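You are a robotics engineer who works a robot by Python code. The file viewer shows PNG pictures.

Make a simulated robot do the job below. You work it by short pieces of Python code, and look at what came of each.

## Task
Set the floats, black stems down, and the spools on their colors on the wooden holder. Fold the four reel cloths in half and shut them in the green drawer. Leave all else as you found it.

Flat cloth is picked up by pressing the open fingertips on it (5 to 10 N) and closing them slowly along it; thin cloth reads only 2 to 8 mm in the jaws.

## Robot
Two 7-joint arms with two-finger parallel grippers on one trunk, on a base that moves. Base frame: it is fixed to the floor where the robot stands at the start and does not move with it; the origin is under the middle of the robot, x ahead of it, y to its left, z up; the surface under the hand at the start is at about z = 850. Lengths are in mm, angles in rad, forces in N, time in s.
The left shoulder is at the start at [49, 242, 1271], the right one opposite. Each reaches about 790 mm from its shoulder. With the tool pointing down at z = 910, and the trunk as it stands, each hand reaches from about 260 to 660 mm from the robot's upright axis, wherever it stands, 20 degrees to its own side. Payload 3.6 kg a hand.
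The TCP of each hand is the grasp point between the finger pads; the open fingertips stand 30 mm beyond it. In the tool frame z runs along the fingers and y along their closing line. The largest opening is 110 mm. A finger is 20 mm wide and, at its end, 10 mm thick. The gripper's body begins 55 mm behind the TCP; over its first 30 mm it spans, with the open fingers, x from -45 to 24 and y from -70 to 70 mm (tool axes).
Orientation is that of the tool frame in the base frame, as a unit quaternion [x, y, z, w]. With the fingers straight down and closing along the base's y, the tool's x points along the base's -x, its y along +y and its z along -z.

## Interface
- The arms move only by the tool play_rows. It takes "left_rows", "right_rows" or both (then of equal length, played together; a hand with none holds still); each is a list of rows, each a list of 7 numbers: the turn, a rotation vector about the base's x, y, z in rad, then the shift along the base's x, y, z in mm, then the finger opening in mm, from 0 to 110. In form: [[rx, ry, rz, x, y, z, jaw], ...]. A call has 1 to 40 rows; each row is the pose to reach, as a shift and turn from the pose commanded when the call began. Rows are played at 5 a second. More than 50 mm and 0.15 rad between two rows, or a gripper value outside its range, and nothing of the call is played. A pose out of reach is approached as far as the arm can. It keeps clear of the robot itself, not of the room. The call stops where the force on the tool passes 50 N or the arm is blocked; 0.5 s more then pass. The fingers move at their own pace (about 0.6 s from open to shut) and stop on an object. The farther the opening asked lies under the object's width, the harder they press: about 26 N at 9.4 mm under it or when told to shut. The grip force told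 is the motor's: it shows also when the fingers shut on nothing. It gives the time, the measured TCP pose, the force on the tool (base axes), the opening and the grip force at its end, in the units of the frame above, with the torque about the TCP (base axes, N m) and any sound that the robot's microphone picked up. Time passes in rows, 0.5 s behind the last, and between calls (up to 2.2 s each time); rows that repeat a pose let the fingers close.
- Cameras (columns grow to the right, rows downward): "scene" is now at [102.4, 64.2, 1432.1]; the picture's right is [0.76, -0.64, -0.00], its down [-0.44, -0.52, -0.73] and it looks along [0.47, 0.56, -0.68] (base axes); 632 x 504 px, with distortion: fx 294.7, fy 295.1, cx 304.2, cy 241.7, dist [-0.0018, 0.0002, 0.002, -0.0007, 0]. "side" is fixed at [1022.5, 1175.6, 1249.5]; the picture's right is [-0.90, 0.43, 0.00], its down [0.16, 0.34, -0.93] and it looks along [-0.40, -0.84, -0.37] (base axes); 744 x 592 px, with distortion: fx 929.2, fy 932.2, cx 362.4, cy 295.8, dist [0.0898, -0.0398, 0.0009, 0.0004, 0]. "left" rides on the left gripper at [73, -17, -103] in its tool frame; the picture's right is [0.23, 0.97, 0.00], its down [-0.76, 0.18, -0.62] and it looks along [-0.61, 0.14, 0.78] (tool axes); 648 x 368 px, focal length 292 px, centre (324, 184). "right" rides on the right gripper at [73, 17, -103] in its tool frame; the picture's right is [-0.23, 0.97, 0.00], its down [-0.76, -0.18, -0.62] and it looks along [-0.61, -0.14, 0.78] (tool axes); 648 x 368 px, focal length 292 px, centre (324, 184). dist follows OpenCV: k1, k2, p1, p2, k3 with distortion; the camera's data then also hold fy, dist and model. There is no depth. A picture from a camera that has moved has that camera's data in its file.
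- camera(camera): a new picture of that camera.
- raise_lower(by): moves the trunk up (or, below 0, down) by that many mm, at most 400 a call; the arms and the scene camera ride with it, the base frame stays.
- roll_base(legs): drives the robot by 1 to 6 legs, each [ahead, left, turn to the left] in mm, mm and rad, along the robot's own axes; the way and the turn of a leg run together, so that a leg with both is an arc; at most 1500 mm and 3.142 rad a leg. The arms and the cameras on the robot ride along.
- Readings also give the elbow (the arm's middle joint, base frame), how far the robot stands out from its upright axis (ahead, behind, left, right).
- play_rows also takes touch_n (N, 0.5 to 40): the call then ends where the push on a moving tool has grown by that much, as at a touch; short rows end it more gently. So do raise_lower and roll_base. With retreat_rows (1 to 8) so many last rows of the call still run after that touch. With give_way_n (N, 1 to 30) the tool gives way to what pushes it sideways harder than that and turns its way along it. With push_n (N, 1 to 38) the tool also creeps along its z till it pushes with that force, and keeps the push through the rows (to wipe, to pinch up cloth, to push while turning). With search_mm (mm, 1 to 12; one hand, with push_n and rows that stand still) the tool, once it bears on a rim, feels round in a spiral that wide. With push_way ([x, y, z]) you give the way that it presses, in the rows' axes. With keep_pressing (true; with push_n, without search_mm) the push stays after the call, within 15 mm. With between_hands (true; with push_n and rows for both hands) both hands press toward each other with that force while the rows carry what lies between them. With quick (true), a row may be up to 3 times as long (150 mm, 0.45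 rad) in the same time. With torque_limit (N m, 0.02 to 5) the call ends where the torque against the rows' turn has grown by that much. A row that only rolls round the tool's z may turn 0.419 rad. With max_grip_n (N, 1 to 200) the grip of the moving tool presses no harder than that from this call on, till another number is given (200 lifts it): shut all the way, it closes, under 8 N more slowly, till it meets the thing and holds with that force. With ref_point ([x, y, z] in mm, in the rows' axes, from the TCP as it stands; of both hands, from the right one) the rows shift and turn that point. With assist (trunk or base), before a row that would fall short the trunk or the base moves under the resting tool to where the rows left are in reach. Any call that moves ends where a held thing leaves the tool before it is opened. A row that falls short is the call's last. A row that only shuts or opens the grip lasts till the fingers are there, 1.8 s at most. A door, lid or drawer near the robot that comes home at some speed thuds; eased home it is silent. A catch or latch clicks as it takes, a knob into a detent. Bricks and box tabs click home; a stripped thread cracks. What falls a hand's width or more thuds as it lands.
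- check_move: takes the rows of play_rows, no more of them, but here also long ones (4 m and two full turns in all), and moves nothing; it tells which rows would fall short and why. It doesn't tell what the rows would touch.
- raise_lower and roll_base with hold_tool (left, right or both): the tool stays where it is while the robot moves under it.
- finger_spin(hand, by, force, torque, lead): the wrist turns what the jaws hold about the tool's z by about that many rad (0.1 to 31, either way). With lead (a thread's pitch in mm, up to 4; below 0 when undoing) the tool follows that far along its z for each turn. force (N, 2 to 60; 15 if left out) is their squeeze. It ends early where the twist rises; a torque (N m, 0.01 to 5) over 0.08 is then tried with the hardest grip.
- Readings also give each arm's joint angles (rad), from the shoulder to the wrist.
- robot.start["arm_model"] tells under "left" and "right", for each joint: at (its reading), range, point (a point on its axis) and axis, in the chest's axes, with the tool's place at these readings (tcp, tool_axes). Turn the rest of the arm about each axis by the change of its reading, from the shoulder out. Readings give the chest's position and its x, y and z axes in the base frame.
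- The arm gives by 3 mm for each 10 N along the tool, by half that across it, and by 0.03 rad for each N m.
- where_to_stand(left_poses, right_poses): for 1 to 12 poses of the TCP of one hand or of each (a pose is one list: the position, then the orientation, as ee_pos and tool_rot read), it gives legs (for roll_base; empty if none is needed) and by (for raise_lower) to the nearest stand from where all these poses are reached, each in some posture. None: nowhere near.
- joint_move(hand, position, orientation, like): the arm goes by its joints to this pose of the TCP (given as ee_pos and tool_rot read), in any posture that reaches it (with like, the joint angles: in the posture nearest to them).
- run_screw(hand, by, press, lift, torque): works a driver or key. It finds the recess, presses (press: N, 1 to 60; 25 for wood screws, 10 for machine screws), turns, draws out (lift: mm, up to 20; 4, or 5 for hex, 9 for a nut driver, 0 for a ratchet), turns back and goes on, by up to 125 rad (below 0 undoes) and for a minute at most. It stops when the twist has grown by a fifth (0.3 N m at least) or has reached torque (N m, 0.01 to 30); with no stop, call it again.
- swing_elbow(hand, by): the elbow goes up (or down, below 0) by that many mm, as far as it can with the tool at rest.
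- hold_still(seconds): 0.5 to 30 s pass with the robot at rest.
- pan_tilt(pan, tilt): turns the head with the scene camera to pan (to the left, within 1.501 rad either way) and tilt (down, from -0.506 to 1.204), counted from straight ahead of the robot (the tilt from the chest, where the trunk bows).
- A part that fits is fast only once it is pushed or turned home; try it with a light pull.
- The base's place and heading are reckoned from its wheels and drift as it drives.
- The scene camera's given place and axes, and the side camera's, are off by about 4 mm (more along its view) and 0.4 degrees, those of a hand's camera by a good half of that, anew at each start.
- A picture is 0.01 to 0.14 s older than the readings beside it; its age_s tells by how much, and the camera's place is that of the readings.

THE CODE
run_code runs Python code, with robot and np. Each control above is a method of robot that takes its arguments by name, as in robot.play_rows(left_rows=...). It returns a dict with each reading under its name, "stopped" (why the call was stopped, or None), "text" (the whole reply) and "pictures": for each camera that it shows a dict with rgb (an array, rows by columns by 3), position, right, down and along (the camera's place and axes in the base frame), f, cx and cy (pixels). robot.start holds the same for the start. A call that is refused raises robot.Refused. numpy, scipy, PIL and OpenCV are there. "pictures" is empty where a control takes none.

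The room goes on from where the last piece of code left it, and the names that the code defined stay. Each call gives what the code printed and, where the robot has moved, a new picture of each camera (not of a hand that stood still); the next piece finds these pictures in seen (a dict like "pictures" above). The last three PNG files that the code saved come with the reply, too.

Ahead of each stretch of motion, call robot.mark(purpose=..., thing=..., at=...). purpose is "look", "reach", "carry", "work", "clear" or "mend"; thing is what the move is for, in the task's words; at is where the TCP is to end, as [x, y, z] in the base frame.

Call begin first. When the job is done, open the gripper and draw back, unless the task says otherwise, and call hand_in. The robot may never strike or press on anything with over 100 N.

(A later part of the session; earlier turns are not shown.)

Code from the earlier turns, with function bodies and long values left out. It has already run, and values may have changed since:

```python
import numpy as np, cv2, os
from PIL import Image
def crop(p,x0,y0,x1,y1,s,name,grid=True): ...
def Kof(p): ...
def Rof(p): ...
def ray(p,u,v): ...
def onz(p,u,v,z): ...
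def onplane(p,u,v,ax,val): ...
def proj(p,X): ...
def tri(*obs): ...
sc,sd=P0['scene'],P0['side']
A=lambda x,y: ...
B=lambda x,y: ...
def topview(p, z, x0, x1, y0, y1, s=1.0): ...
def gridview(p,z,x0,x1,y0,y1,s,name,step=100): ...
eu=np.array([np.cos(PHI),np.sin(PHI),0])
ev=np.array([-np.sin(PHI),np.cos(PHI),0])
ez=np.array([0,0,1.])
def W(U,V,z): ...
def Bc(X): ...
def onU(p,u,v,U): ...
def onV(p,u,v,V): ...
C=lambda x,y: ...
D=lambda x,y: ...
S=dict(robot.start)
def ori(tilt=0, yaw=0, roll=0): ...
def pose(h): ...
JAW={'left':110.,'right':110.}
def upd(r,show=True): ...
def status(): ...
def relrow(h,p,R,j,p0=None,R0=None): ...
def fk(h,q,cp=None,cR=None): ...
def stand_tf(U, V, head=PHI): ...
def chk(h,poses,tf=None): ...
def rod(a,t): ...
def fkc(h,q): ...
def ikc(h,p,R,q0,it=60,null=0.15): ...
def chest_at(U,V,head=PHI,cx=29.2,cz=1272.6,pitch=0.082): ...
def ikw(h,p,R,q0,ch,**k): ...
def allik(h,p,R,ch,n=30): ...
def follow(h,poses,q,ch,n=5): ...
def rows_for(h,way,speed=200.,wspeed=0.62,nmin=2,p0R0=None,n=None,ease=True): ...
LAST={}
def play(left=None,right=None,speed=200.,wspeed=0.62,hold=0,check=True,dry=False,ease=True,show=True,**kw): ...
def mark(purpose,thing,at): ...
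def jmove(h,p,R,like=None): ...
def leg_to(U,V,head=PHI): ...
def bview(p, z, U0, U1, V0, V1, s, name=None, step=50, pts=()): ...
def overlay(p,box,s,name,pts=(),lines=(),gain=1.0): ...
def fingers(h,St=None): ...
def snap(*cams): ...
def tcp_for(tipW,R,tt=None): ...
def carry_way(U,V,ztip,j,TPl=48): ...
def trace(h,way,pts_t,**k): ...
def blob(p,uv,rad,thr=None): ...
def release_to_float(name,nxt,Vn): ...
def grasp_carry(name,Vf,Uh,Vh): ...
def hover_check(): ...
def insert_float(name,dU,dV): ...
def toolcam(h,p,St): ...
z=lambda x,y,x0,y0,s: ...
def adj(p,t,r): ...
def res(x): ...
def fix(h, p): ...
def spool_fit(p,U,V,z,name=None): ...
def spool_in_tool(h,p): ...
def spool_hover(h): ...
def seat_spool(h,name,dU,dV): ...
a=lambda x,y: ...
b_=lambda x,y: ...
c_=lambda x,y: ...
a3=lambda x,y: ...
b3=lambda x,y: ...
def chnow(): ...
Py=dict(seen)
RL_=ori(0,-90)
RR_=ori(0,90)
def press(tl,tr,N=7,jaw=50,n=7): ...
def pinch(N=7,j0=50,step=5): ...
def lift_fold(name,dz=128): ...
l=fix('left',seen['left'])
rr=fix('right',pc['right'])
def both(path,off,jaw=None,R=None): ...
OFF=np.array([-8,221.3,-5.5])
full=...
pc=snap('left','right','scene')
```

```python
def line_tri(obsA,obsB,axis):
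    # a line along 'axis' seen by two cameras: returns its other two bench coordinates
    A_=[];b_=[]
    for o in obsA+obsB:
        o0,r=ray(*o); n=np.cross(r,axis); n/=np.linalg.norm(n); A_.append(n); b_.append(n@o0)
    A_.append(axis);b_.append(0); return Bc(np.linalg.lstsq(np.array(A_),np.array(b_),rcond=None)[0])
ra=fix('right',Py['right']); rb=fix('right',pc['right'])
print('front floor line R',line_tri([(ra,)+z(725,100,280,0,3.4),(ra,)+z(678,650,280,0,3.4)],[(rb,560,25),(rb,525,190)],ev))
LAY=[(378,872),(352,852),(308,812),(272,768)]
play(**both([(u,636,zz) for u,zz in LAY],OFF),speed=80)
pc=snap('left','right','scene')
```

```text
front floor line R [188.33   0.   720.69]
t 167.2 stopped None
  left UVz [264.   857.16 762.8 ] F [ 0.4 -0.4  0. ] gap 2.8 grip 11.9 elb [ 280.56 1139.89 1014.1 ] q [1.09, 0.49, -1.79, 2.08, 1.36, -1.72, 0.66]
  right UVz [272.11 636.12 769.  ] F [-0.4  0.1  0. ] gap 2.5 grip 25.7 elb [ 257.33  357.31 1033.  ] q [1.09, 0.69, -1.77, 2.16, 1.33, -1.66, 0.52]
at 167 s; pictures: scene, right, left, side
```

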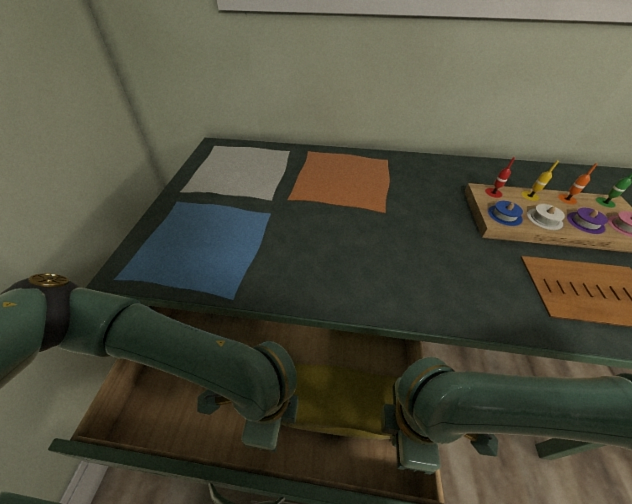

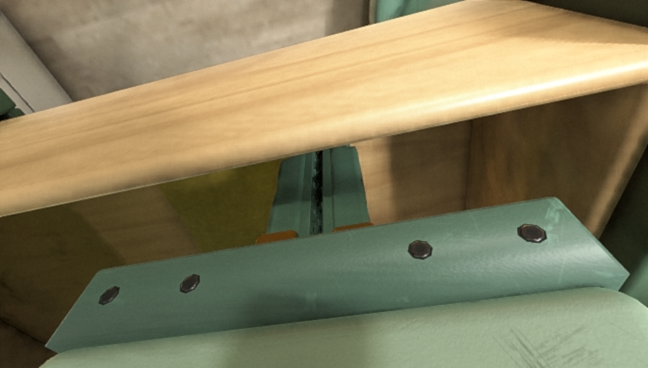

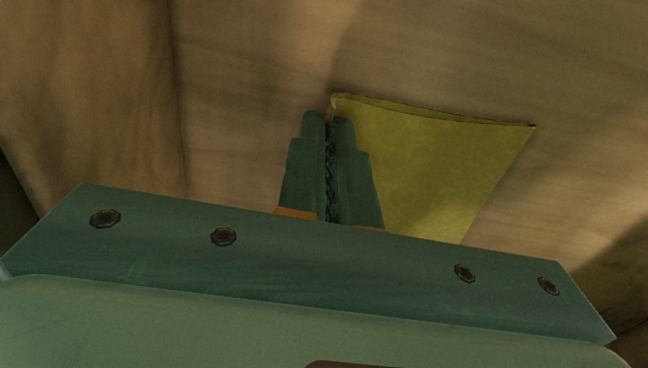

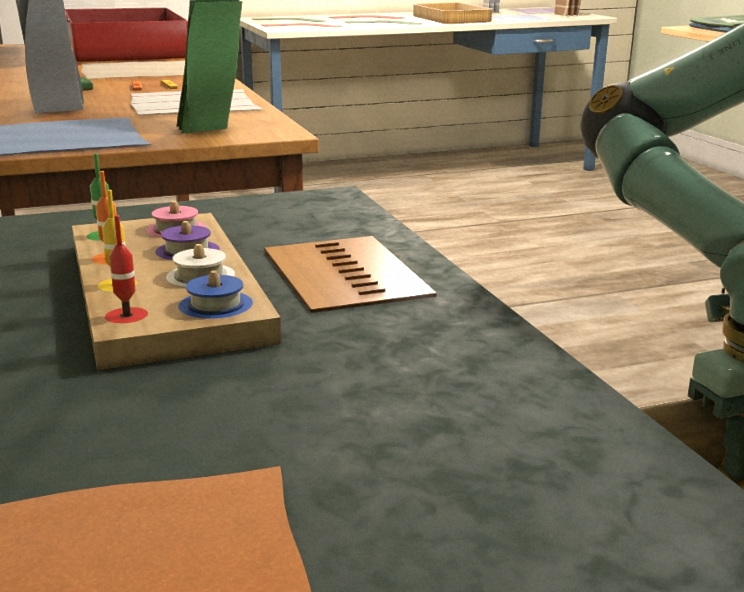

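```python
mark('clear','yellow cloth',W(256,636,860))
def release(V,off,z0=768,up=860,U0=272):
    rel=[(U0-6,z0-1,14),(U0-12,z0-2,28),(U0-18,z0-2,44),(U0-19,z0+2,50),(U0-20,z0+20,50),(U0-18,z0+55,50),(U0-10,up,50)]
    rr=[relrow('right',W(u,V,zz),RR_,j) for u,zz,j in rel]; rl=[relrow('left',W(*(np.array([u,V,zz])+off)),RL_,j) for u,zz,j in rel]
    t=robot.check_move(left_rows=rl,right_rows=rr)['text']
    if 'short' in t: print(t); return
    upd(robot.play_rows(left_rows=rl,right_rows=rr)); JAW.update(left=50,right=50)
release(636,OFF)
pc=snap('left','right','scene')
bview(fix('left',pc['left']),717,170,430,640,920,3,'a.png',step=20)
bview(fix('right',pc['right']),723,170,430,580,860,3,'b.png',step=20)
```

```text
t 169.0 stopped None
  left UVz [253.57 857.72 854.7 ] F [ 0.2 -0.2 -0.3] gap 50.1 grip 0.0 elb [ 308.52 1142.68 1062.  ] q [1.28, 0.5, -1.74, 2.32, 1.64, -1.89, 0.88]
  right UVz [261.42 636.34 859.8 ] F [-0.7  0.1 -0.1] gap 50.4 grip 0.0 elb [ 278.42  348.57 1080.  ] q [1.29, 0.73, -1.73, 2.41, 1.6, -1.84, 0.74]
at 169 s; pictures: scene, right, left, side, a.png, b.png
```

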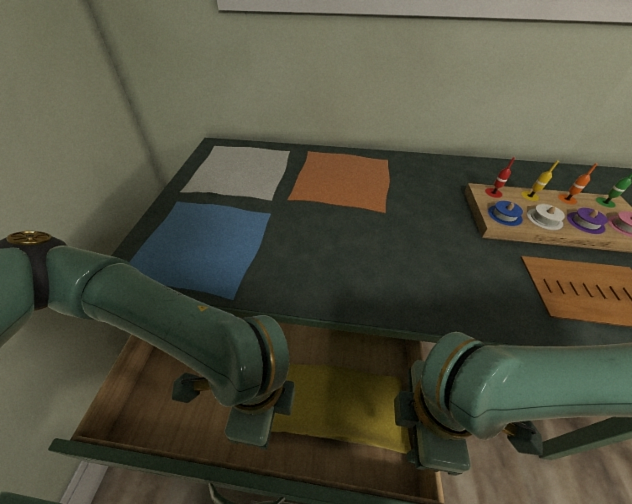

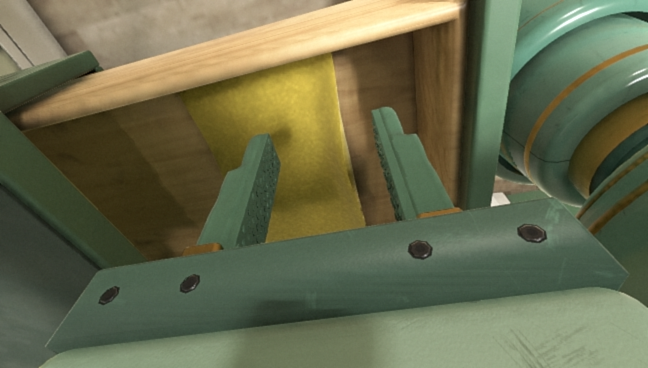

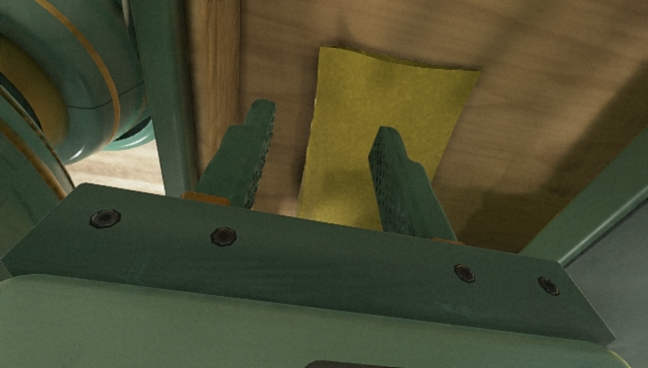

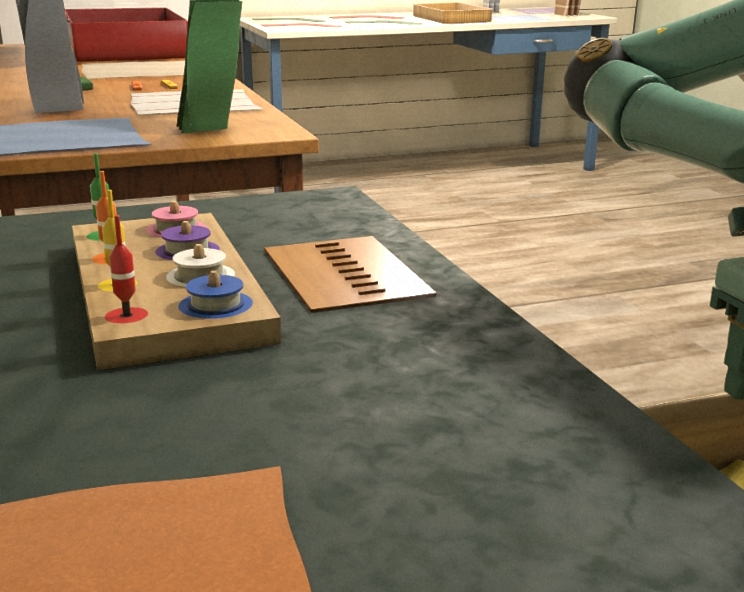

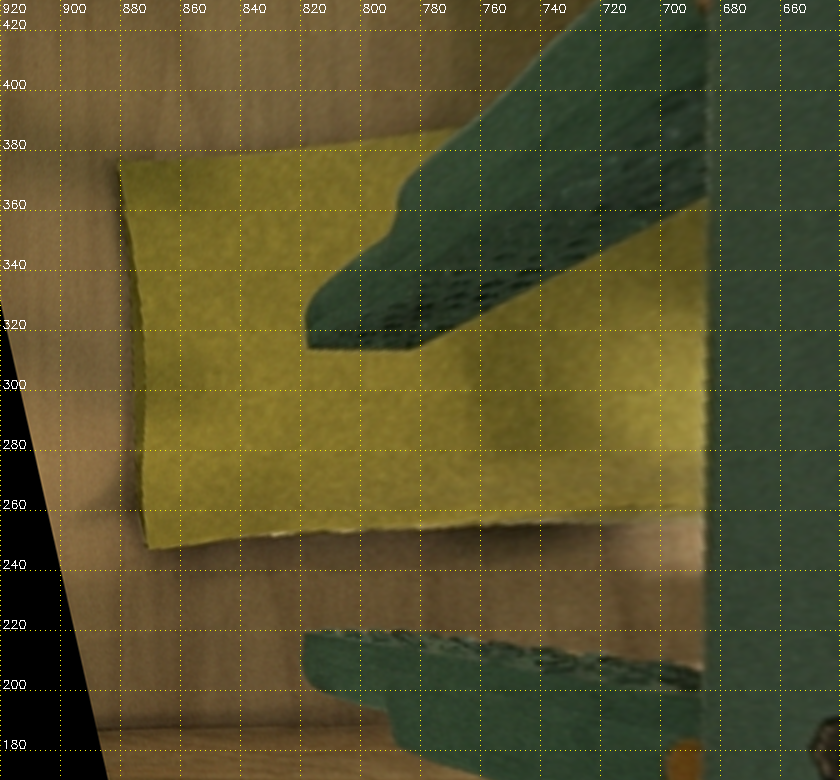

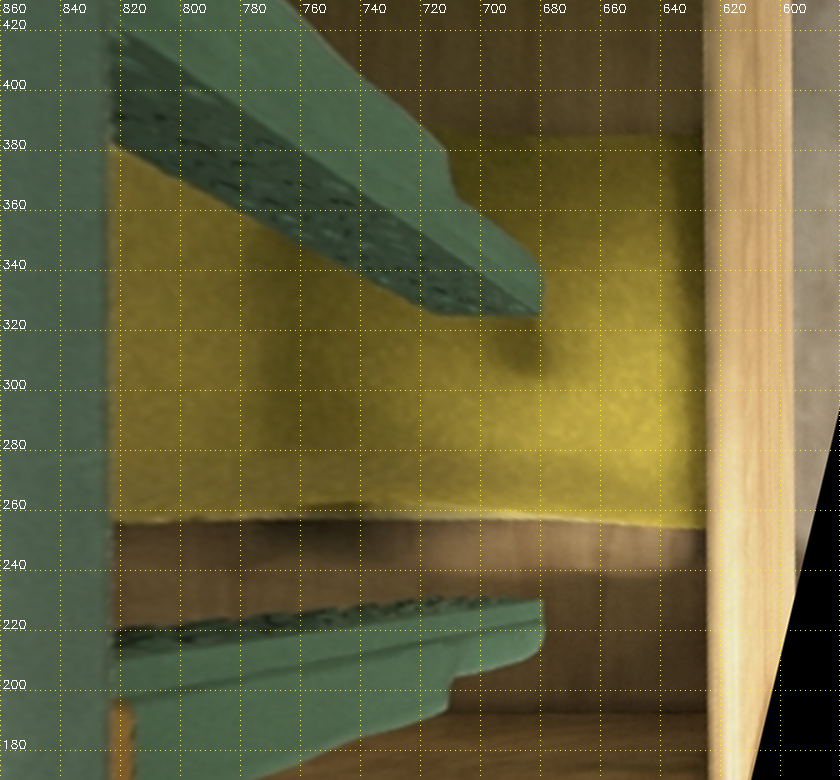

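```python
def tip_pose(h,U,V,zt,th,g):
    R=ori(th,-90 if h=='left' else 90); t=np.radians(th)
    zh=np.sin(t)*eu-np.cos(t)*ez; yfar=np.cos(t)*eu+np.sin(t)*ez
    return W(U,V,zt)-30*zh+(g/2+9)*yfar,R
for th,g in[(40,0),(45,0),(50,0),(55,20)]:
    for U in(765,775,790):
        pl,Rl=tip_pose('left',U+5,897,851,th,g); pr,Rr=tip_pose('right',U,690,856,th,g)
        t=robot.check_move(left_rows=[relrow('left',W(500,890,950),ori(25,-90),g),relrow('left',pl,Rl,g)],right_rows=[relrow('right',W(500,680,950),ori(25,90),g),relrow('right',pr,Rr,g)])['text']
        import re
        print(th,g,U,re.findall(r'(\w+) hand would|short by ([\d.]+ mm and [\d.]+)',t) or t)
bview(pc['scene'],853,380,1100,560,1320,1.2,'c.png')
```

```text
40 0 765 [('left', ''), ('', '19.0 mm and 0.017'), ('right', ''), ('', '21.0 mm and 0.017')]
40 0 775 [('left', ''), ('', '30.0 mm and 0.035'), ('right', ''), ('', '31.0 mm and 0.035')]
40 0 790 [('left', ''), ('', '46.0 mm and 0.035'), ('right', ''), ('', '48.0 mm and 0.035')]
45 0 765 [('left', ''), ('', '7.0 mm and 0.017'), ('right', ''), ('', '9.0 mm and 0.017')]
45 0 775 [('left', ''), ('', '18.0 mm and 0.017'), ('right', ''), ('', '20.0 mm and 0.017')]
45 0 790 [('left', ''), ('', '35.0 mm and 0.035'), ('right', ''), ('', '36.0 mm and 0.035')]
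50 0 765 every row is in reach
50 0 775 [('left', ''), ('', '8.0 mm and 0.017'), ('right', ''), ('', '10.0 mm and 0.017')]
50 0 790 [('left', ''), ('', '24.0 mm and 0.035'), ('right', ''), ('', '26.0 mm and 0.035')]
55 20 765 every row is in reach
55 20 775 [('left', ''), ('', '5.0 mm and 0.0'), ('right', ''), ('', '5.0 mm and 0.0')]
55 20 790 [('left', ''), ('', '19.0 mm and 0.035'), ('right', ''), ('', '21.0 mm and 0.035')]
at 169 s; pictures: scene, side, c.png
```

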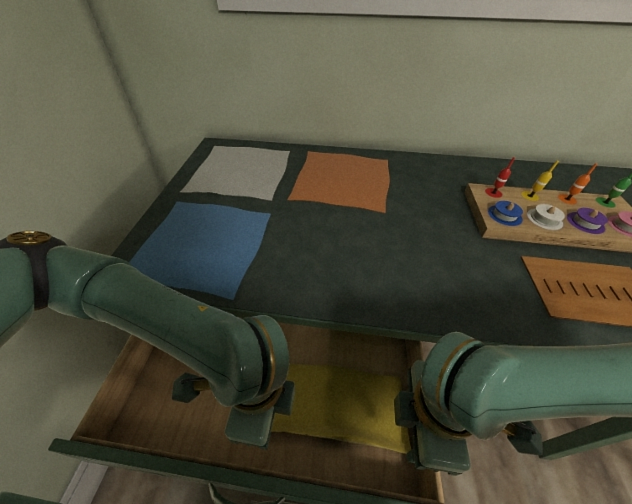

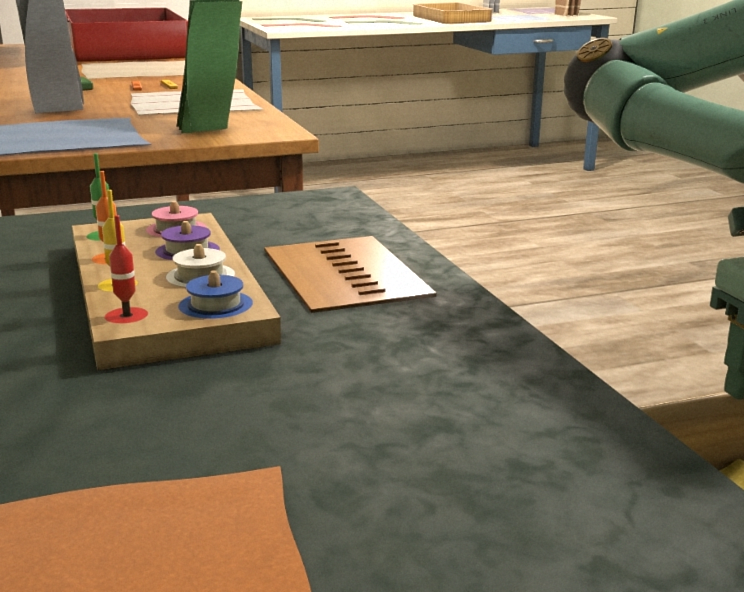

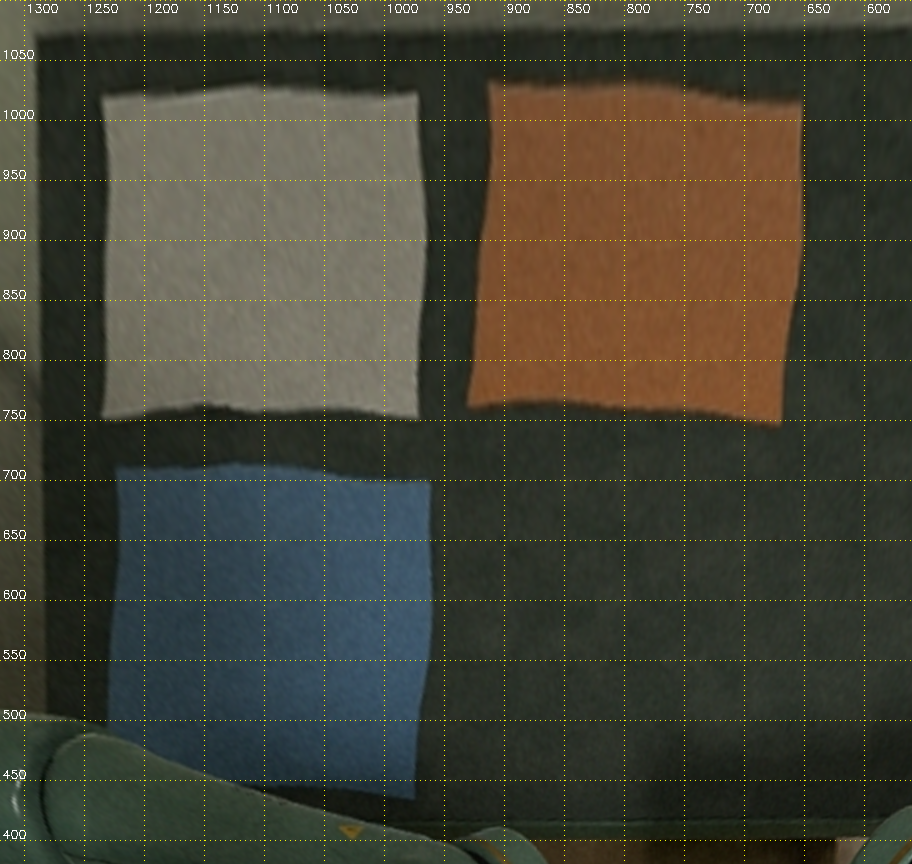

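```python
mark('reach','blue cloth',W(560,975,940))
r=play(left=[(W(330,890,905),RL_,50),(W(450,950,940),RL_,50),(W(560,988,938),RL_,50)],right=[(W(338,665,910),RR_,50),(W(455,720,945),RR_,50),(W(565,760,943),RR_,50)])
if r is not None:
    upd(robot.roll_base(legs=[leg_to(-22,995)])); print(S['stopped'],S['robot x, y, heading'],Bc(list(S['robot x, y, heading'][:2])+[0]),S['stands out'])
    pc=snap('left','right','scene')
    bview(fix('right',pc['right']),856,400,780,900,1120,2.5,'a.png',step=20)
    bview(fix('left',pc['left']),851,400,780,1080,1300,2.5,'b.png',step=20)
```

```text
t 171.5 stopped None
  left UVz [561.33 987.99 937.6 ] F [ 0.1 -0.1  0.2] gap 50.1 grip 0.0 elb [ 325.98 1156.78 1129.  ] q [1.49, 0.55, -1.37, 1.29, 1.99, -1.94, -0.22]
  right UVz [564.56 759.27 942.3 ] F [-0.4 -0.2 -0.4] gap 50.4 grip 0.1 elb [ 359.3   554.49 1136.9 ] q [1.54, 0.03, -1.42, 0.92, 1.97, -1.92, -0.07]
t 173.5 stopped None
  left UVz [ 564.15 1205.72  937.6 ] F [-0.3 -0.2  0.1] gap 50.1 grip 0.1 elb [ 329.01 1374.42 1129.  ] q [1.48, 0.56, -1.37, 1.3, 1.99, -1.94, -0.22]
  right UVz [568.57 977.12 942.5 ] F [-0.3 -0.2  0. ] gap 50.4 grip 0.0 elb [ 363.5   772.47 1137.2 ] q [1.54, 0.03, -1.42, 0.92, 1.97, -1.92, -0.07]
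None [88.6, 987.5, -0.113] [-20.34 991.26   0.  ] [640.0, 300.0, 450.0, 300.0]
at 174 s; pictures: scene, right, left, side, a.png, b.png
```

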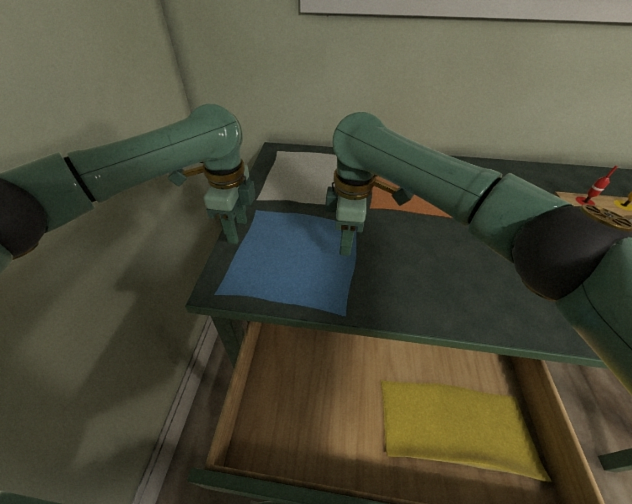

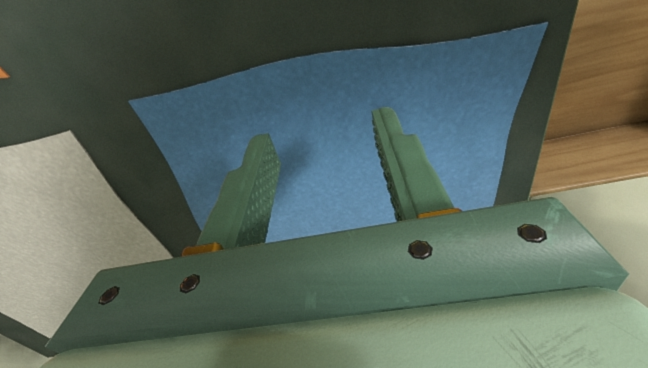

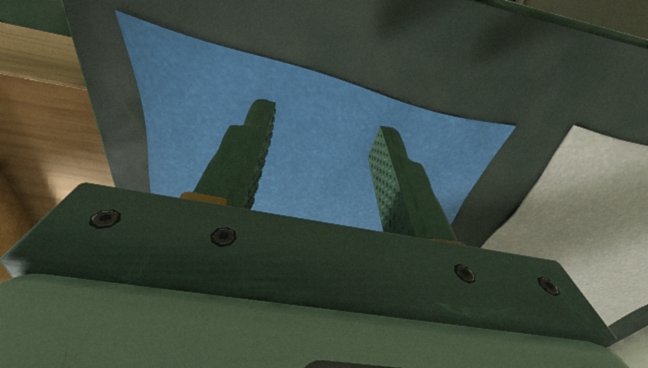

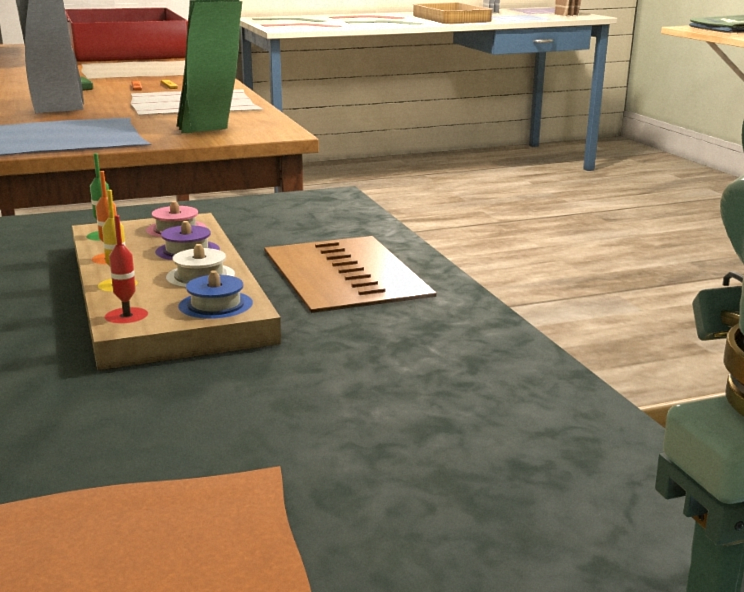

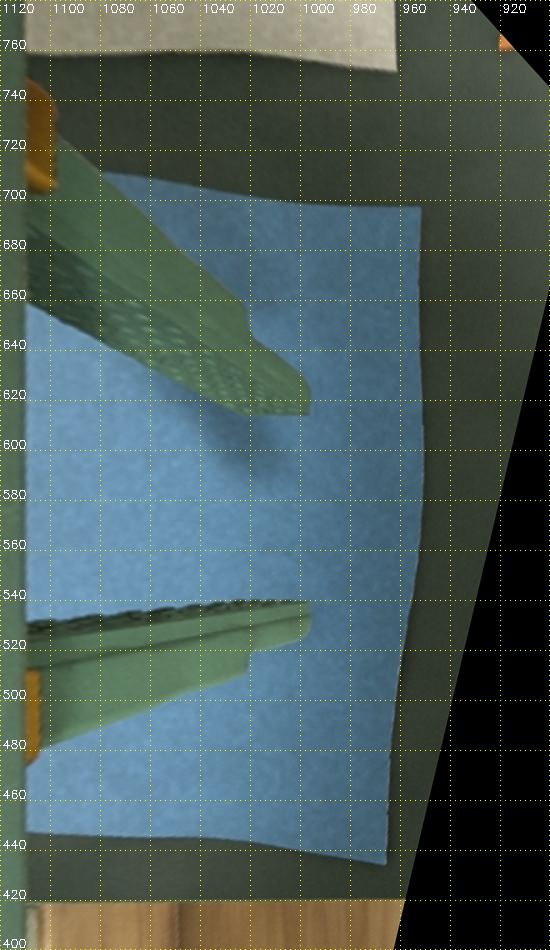

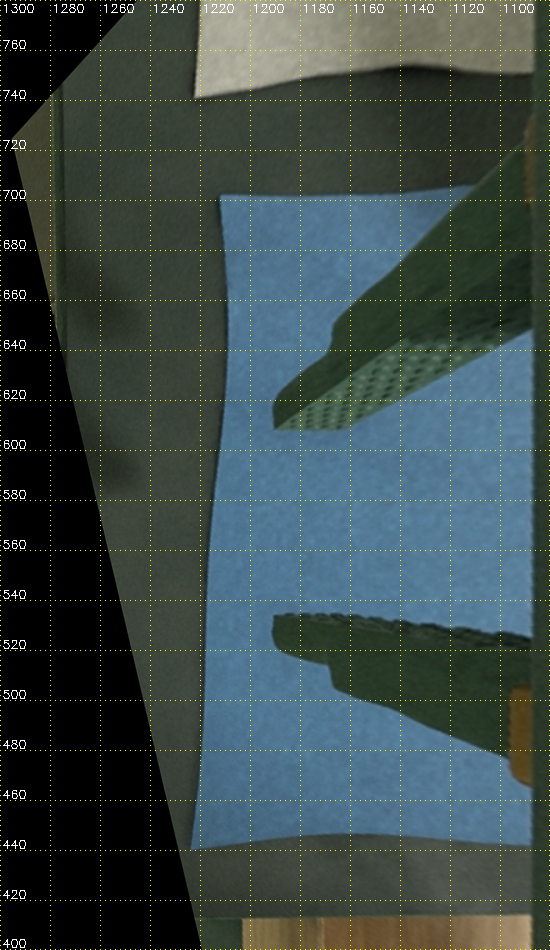

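```python
def pinch(N=7):
    rows=[[0,0,0,0,0,0,float(j)] for j in(43,36,29,22,15,0)]
    r=upd(robot.play_rows(left_rows=rows,right_rows=rows,push_n=N)); JAW.update(left=0,right=0); return r
def take(name,cl,cr,zl=886,zr=891):
    mark('reach',name+' cloth',W(*cr,886))
    r=play(left=[(W(*cl,zl+14),RL_,50),(W(*cl,zl),RL_,50)],right=[(W(*cr,zr+14),RR_,50),(W(*cr,zr),RR_,50)],speed=90)
    if r is None or S['stopped']: return
    mark('work',name+' cloth',W(*cr,886))
    press(W(*cl,zl-1),W(*cr,zr-1),n=6)
    if min(S['left_contact_force'][2],S['right_contact_force'][2])>3.5: pinch()
    pc=snap('left','right','scene'); return pc
pc=take('blue',(572.5,1196),(568,972))
```

```text
t 174.8 stopped None
  left UVz [ 572.49 1194.87  886.6 ] F [ 0.  -0.4  0.1] gap 50.1 grip 0.1 elb [ 331.32 1353.45 1102.2 ] q [1.4, 0.48, -1.37, 1.19, 1.86, -1.83, -0.31]
  right UVz [567.41 971.26 891.1 ] F [-0.3 -0.6 -0.2] gap 50.4 grip 0.0 elb [ 357.1   773.88 1110.2 ] q [1.45, 0.02, -1.43, 0.88, 1.85, -1.82, -0.15]
t 176.1 stopped None
  left UVz [ 572.29 1195.75  881.1 ] F [ 0.7 -0.1  7.4] gap 49.8 grip 0.0 elb [ 330.52 1352.56 1099.1 ] q [1.38, 0.48, -1.36, 1.17, 1.85, -1.82, -0.33]
  right UVz [568.56 971.79 886.4 ] F [ 0.4 -0.4  7.1] gap 50.4 grip 0.1 elb [ 356.99  775.78 1107.1 ] q [1.44, 0.01, -1.43, 0.86, 1.83, -1.8, -0.16]
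t 192.5 stopped None
  left UVz [ 572.58 1195.88  881.  ] F [-0.9  0.   6.7] gap 2.5 grip 23.5 elb [ 330.52 1352.56 1099.1 ] q [1.38, 0.48, -1.36, 1.17, 1.85, -1.81, -0.34]
  right UVz [567.98 972.43 886.4 ] F [-0.3  0.1  6.8] gap 5.9 grip 3.6 elb [ 356.77  776.86 1107.  ] q [1.44, 0.01, -1.43, 0.86, 1.83, -1.8, -0.17]
at 193 s; pictures: scene, right, left, side
```

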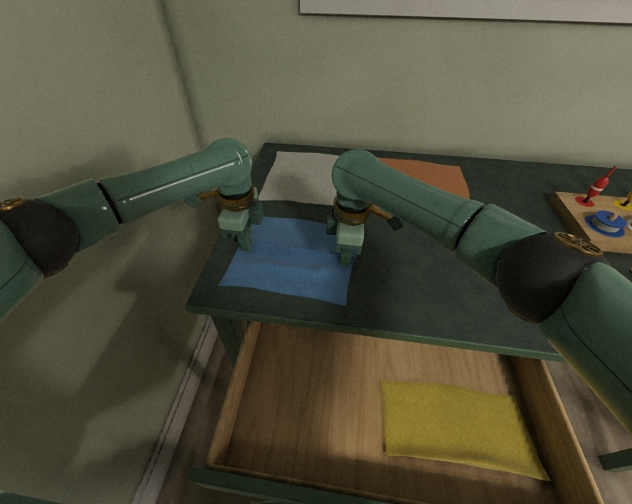

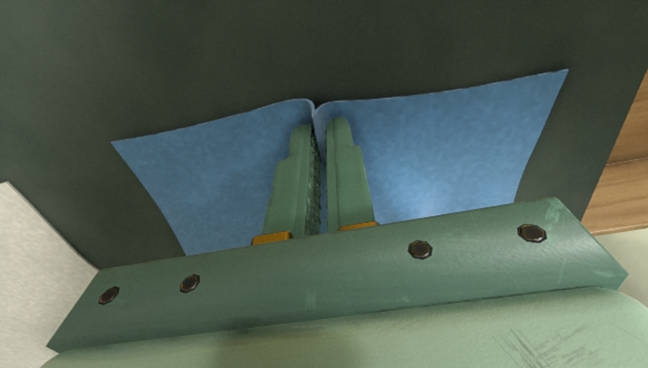

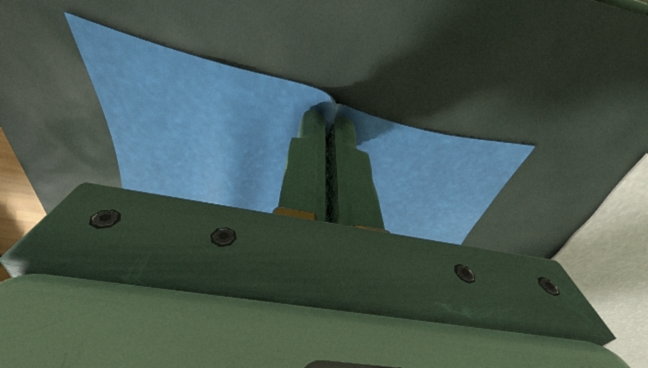

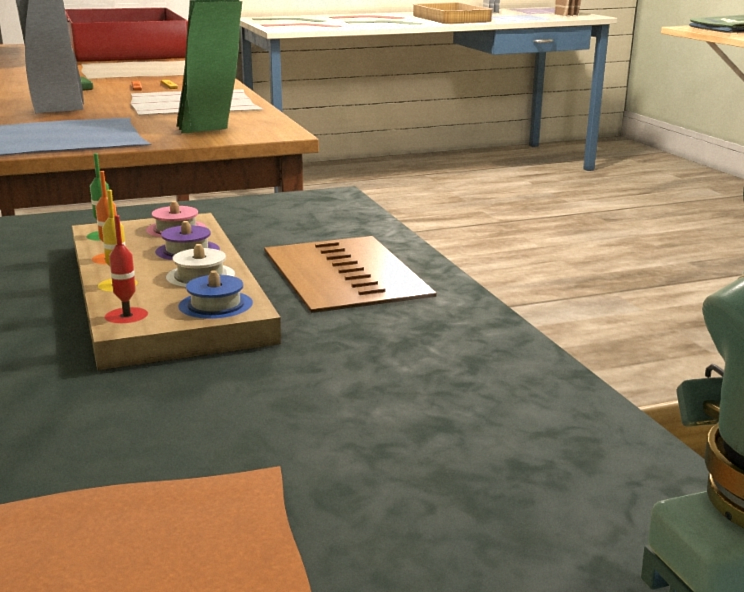

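```python
print(LAST.get('text','')[:0])
r=upd(robot.play_rows(right_rows=[[0,0,0,0,0,0,0]],max_grip_n=20)); print([l for l in r['text'].split('\n') if not any(l.startswith(k) for k in('left_','right_','time','trunk','robot x','stands','chest','head'))])
```

```text
t 193.2 stopped None
  left UVz [ 572.48 1195.87  881.  ] F [-0.8 -0.1  6.7] gap 2.5 grip 23.2 elb [ 330.52 1352.56 1099.1 ] q [1.38, 0.48, -1.36, 1.17, 1.85, -1.81, -0.34]
  right UVz [567.98 972.43 886.4 ] F [-1.7  0.8  6.8] gap 2.5 grip 18.1 elb [ 356.29  775.8  1107.2 ] q [1.44, 0.01, -1.43, 0.86, 1.83, -1.8, -0.17]
["right joints allow a turn about the tool's z of: [3.316, -2.793]"]
at 193 s; pictures: scene, right, side
```

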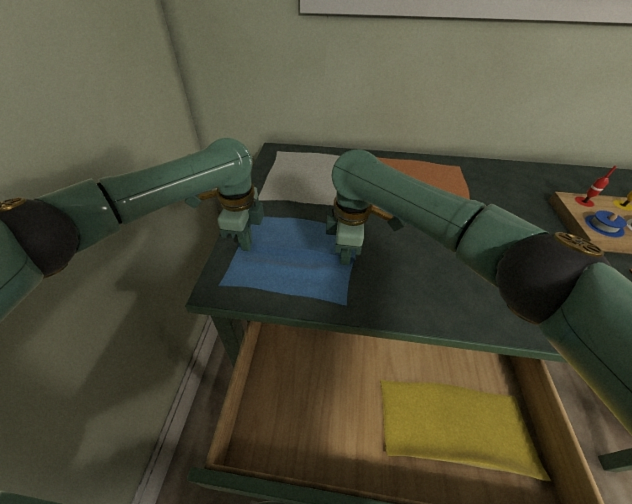

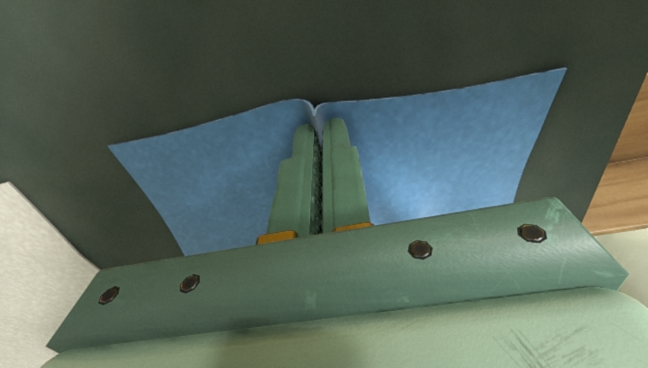

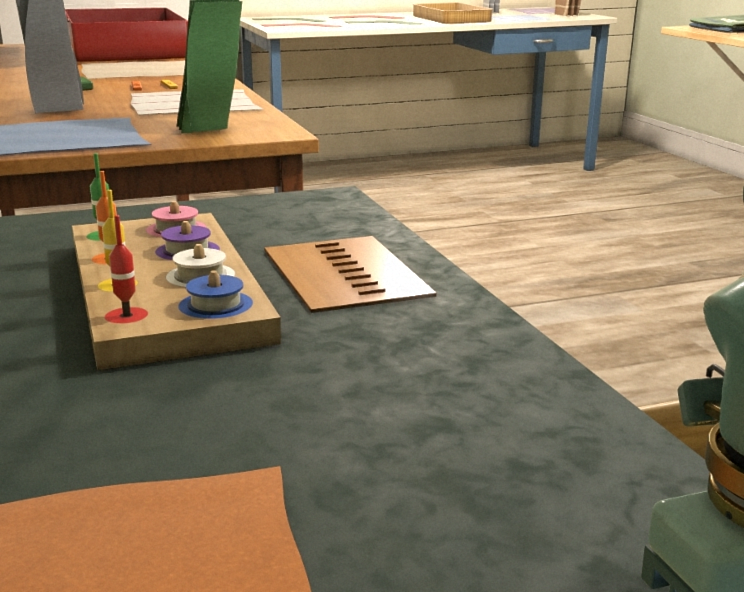

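```python
l=fix('left',pc['left']); print(Bc(onz(l,64,12,851)),Bc(onz(l,535,145,851)),Bc(pose('left')[0]))
rr=fix('right',seen['right']); print(Bc(onz(rr,567,67,856)),Bc(onz(rr,108,146,856)),Bc(pose('right')[0]))
lift_fold('blue',135)
pc=snap('left','right','scene')
bview(pc['scene'],722,150,470,560,1220,1.7,'a.png',step=20)
bview(pc['scene'],808,150,470,560,1220,1.7,'b.png',step=20)
bview(fix('left',pc['left']),804,150,470,800,1220,2,'c.png',step=20)
for n in('a.png','b.png','c.png'): Image.fromarray(np.clip(np.array(Image.open(n))*1.6,0,255).astype(np.uint8)).save(n)
```

```text
[ 461.54 1223.65  851.  ] [ 679.99 1213.18  851.  ] [ 572.48 1195.87  881.  ]
[457.04 963.63 856.  ] [679.62 952.99 856.  ] [567.98 972.43 886.4 ]
t 196.6 stopped None
  left UVz [ 572.28 1195.85 1011.6 ] F [ 0.  -0.1 -0.2] gap 2.5 grip 23.9 elb [ 339.37 1364.4  1169.8 ] q [1.63, 0.52, -1.37, 1.26, 2.17, -2.1, -0.13]
  right UVz [ 568.4   973.18 1018.  ] F [-0.7  0.  -0.2] gap 2.5 grip 18.5 elb [ 368.01  767.14 1177.  ] q [1.66, 0.04, -1.37, 0.95, 2.13, -2.1, 0.04]
at 197 s; pictures: scene, right, left, side, a.png, b.png, c.png
```

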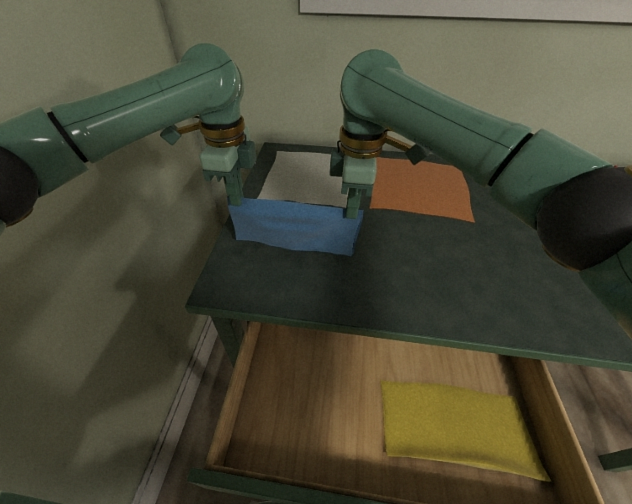

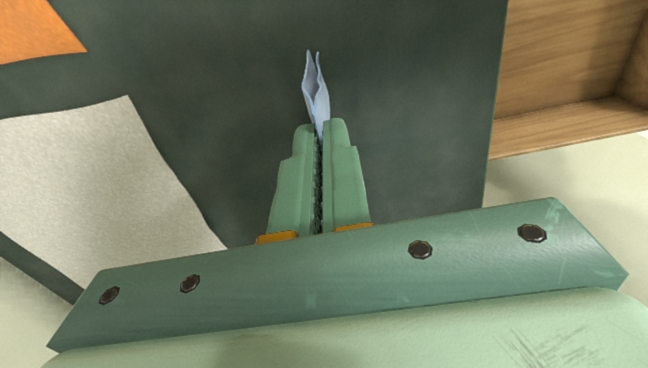

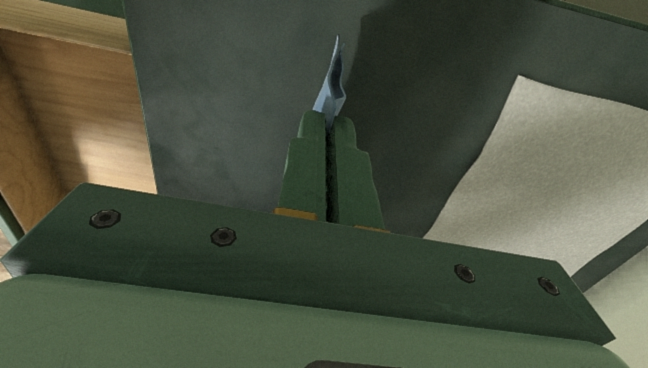

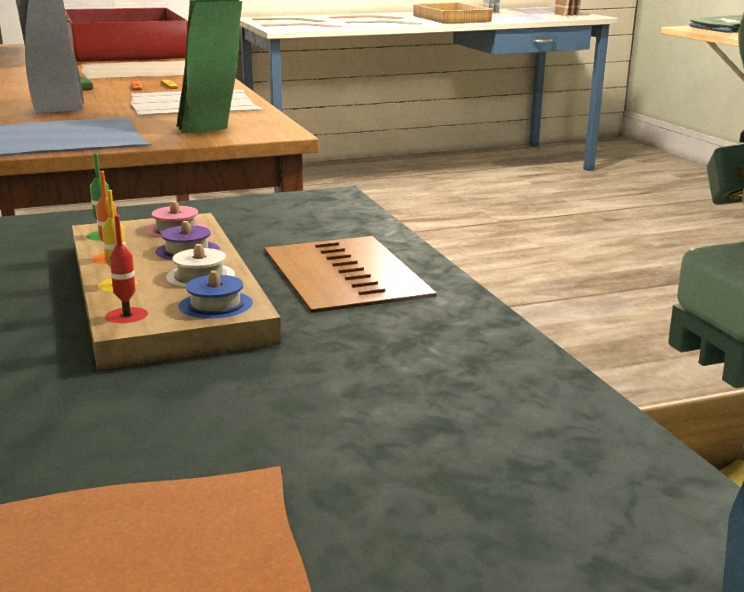

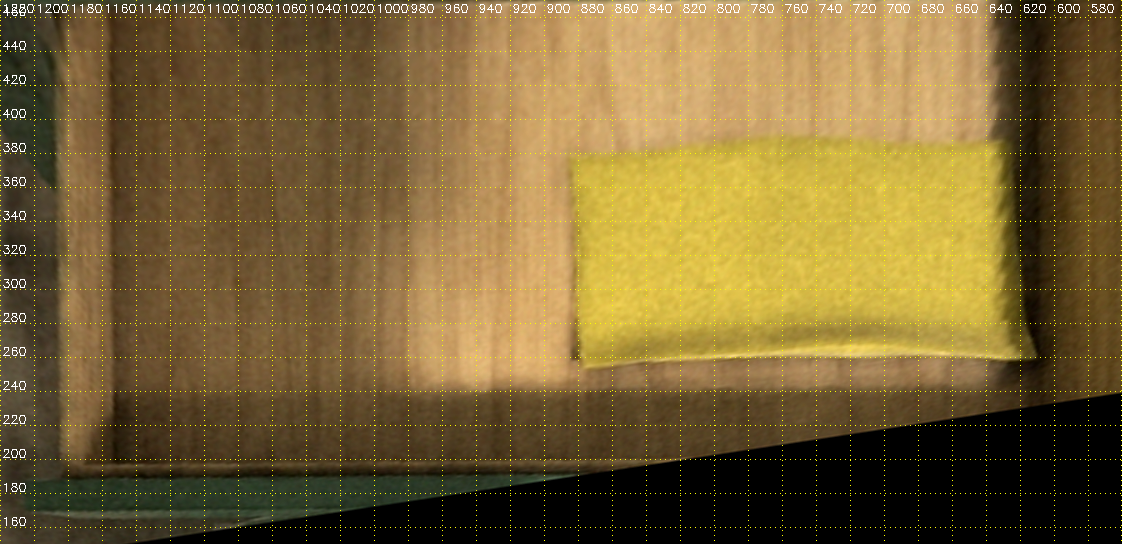

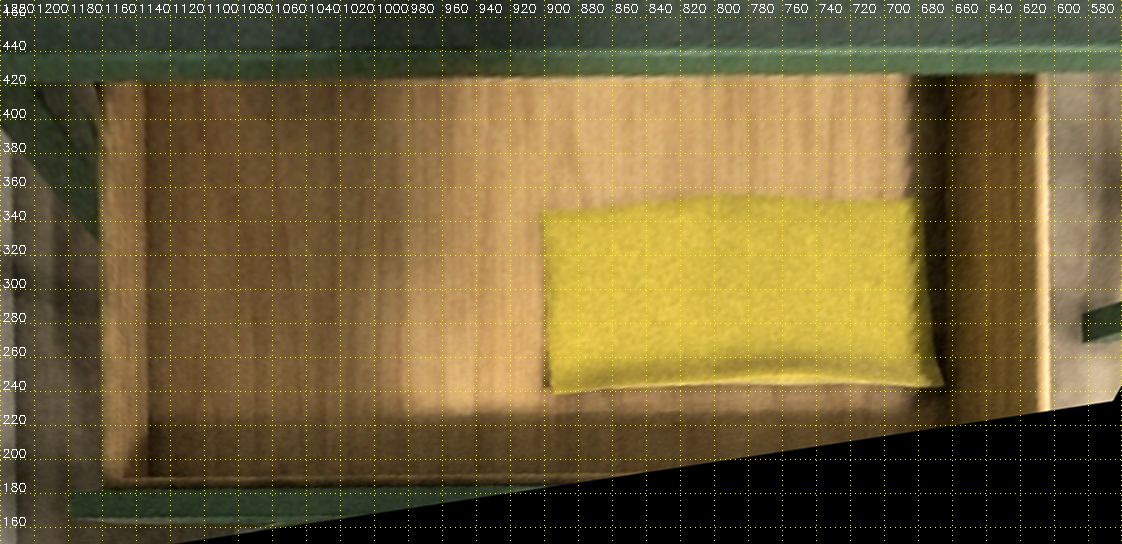

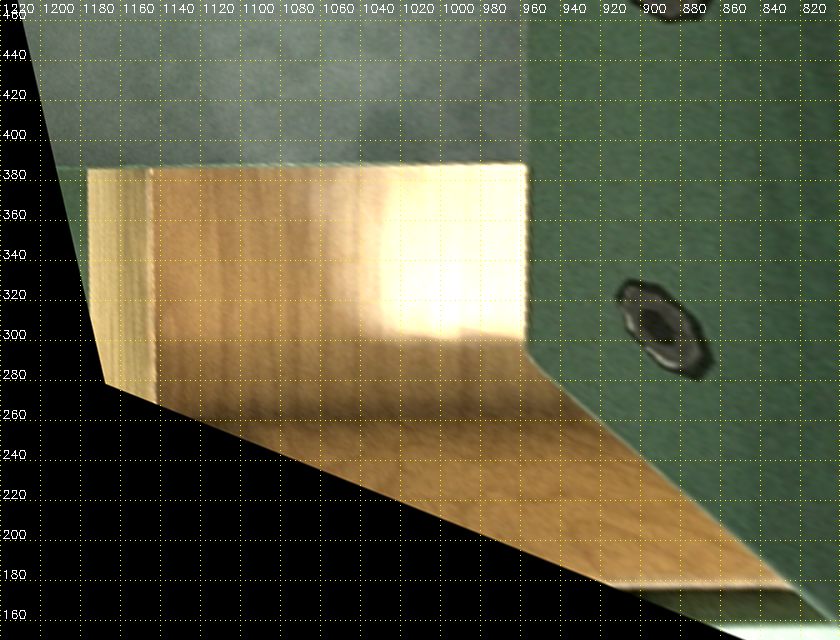

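```python
def lay(name,V,off,dz=0):
    mark('carry',name+' cloth',W(272,V,768+dz))
    b=Bc(pose('right')[0])
    r=play(**both([(425,V+(b[1]-V)*.15,1015),(391,V,975),(390,V,890+dz)],off),speed=130,show=False)
    if r is None or S['stopped']: status(); return False
    r=play(**both([(u,V,zz+dz) for u,zz in LAY],off),speed=80)
    return r is not None and not S['stopped']
OFF=np.array([-5,222.7,-5.5])
lay('blue',887,OFF); print(S['stands out'])
pc=snap('left','right','scene')
```

```text
t 203.2 stopped None
  left UVz [ 266.48 1109.76  763.2 ] F [-0.2 -0.4  0.6] gap 2.5 grip 23.2 elb [ 261.63 1393.24 1014.9 ] q [1.04, 0.62, -1.75, 2.15, 1.3, -1.71, 0.58]
  right UVz [271.94 887.32 767.8 ] F [-0.2 -0.2  0.3] gap 2.5 grip 18.4 elb [ 265.54  601.79 1010.1 ] q [1.03, 0.59, -1.71, 2.12, 1.35, -1.75, 0.59]
[360.0, 300.0, 460.0, 450.0]
at 203 s; pictures: scene, right, left, side
```

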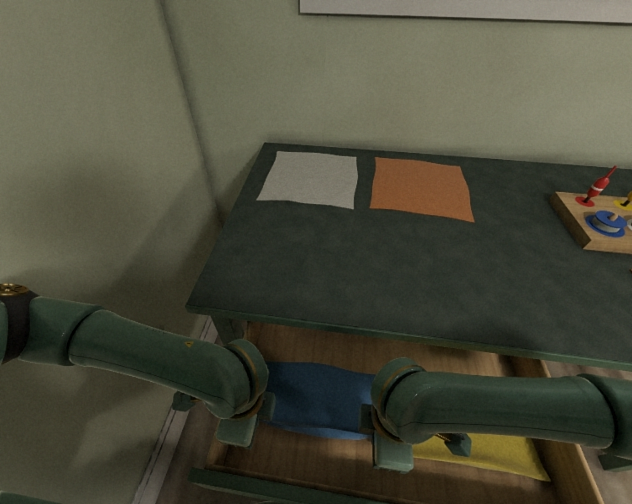

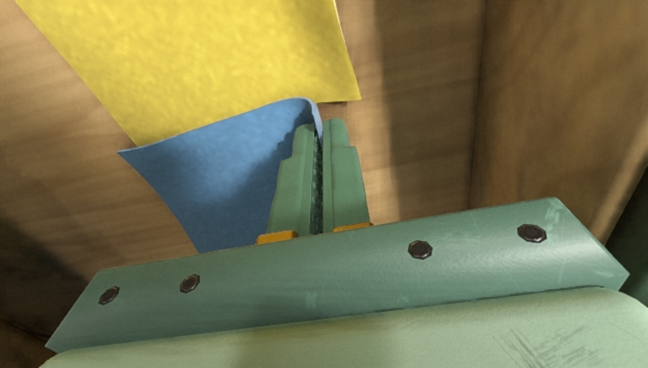

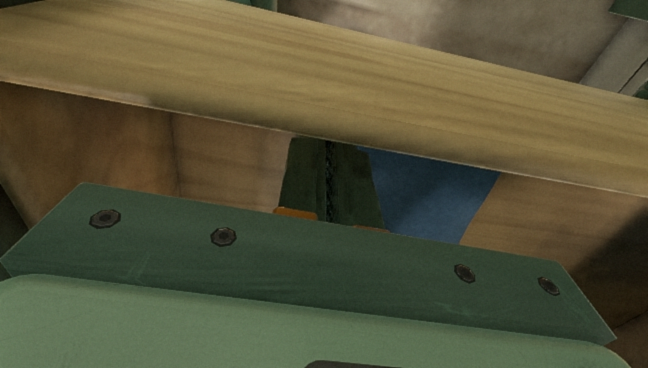

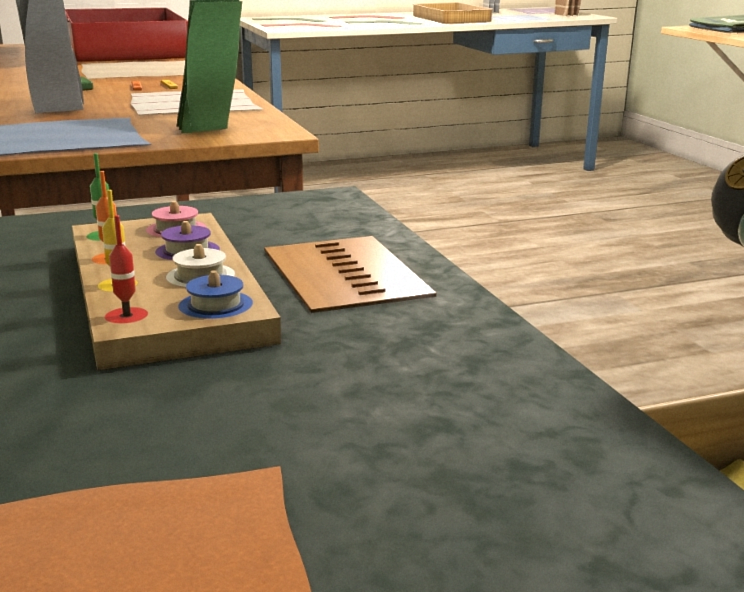

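```python
mark('clear','blue cloth',W(262,887,860))
release(887,OFF)
pc=snap('left','right','scene'); Pblue=pc
print('camera bottom',Bc(onV(sd,266,221,325)),Bc(onV(sd,257,220,325)))
for uv in[(472,150),(478,195),(492,222),(515,242),(553,258),(541,300),(524,318)]: print(uv,Bc(onV(sd,*uv,301))-[235,0,0])
bview(fix('right',pc['right']),723,170,430,800,1120,3,'b.png',step=20)
bview(pc['scene'],853,700,1060,600,1280,1.6,'c.png',step=20)
tfd=stand_tf(8,941)
def drag_pose(U,V,zt,th):
    R=ori(th,0); return W(U,V,zt)-R.apply([10,0,30]),R
for h,V,zt in(('left',1093,851),('right',790,856)):
    print(h,chk(h,[(W(480,V,950),ori(20,-45 if h=='left' else 45)),drag_pose(785,V,zt,43),drag_pose(470,V,zt,43)],tfd))
```

```text
t 205.2 stopped None
  left UVz [ 257.3  1110.05  854.1 ] F [ 0.1 -0.3 -0.2] gap 50.4 grip 0.1 elb [ 291.45 1397.44 1062.9 ] q [1.25, 0.64, -1.72, 2.38, 1.61, -1.89, 0.81]
  right UVz [262.46 887.48 859.9 ] F [-0.6  0.2  0.3] gap 50.4 grip 0.1 elb [ 298.76  601.63 1061.1 ] q [1.25, 0.59, -1.69, 2.36, 1.66, -1.94, 0.85]
camera bottom [668.38 325.   947.62] [678.31 325.   949.75]
(472, 150) [ 177.23  301.   1001.37]
(478, 195) [166.52 301.   946.03]
(492, 222) [145.81 301.   910.15]
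(515, 242) [112.49 301.   880.8 ]
(553, 258) [ 56.87 301.   853.28]
(541, 300) [ 69.49 301.   797.44]
(524, 318) [ 92.38 301.   775.41]
left every row is in reach
right every row is in reach
at 205 s; pictures: scene, right, left, side, b.png, c.png
```

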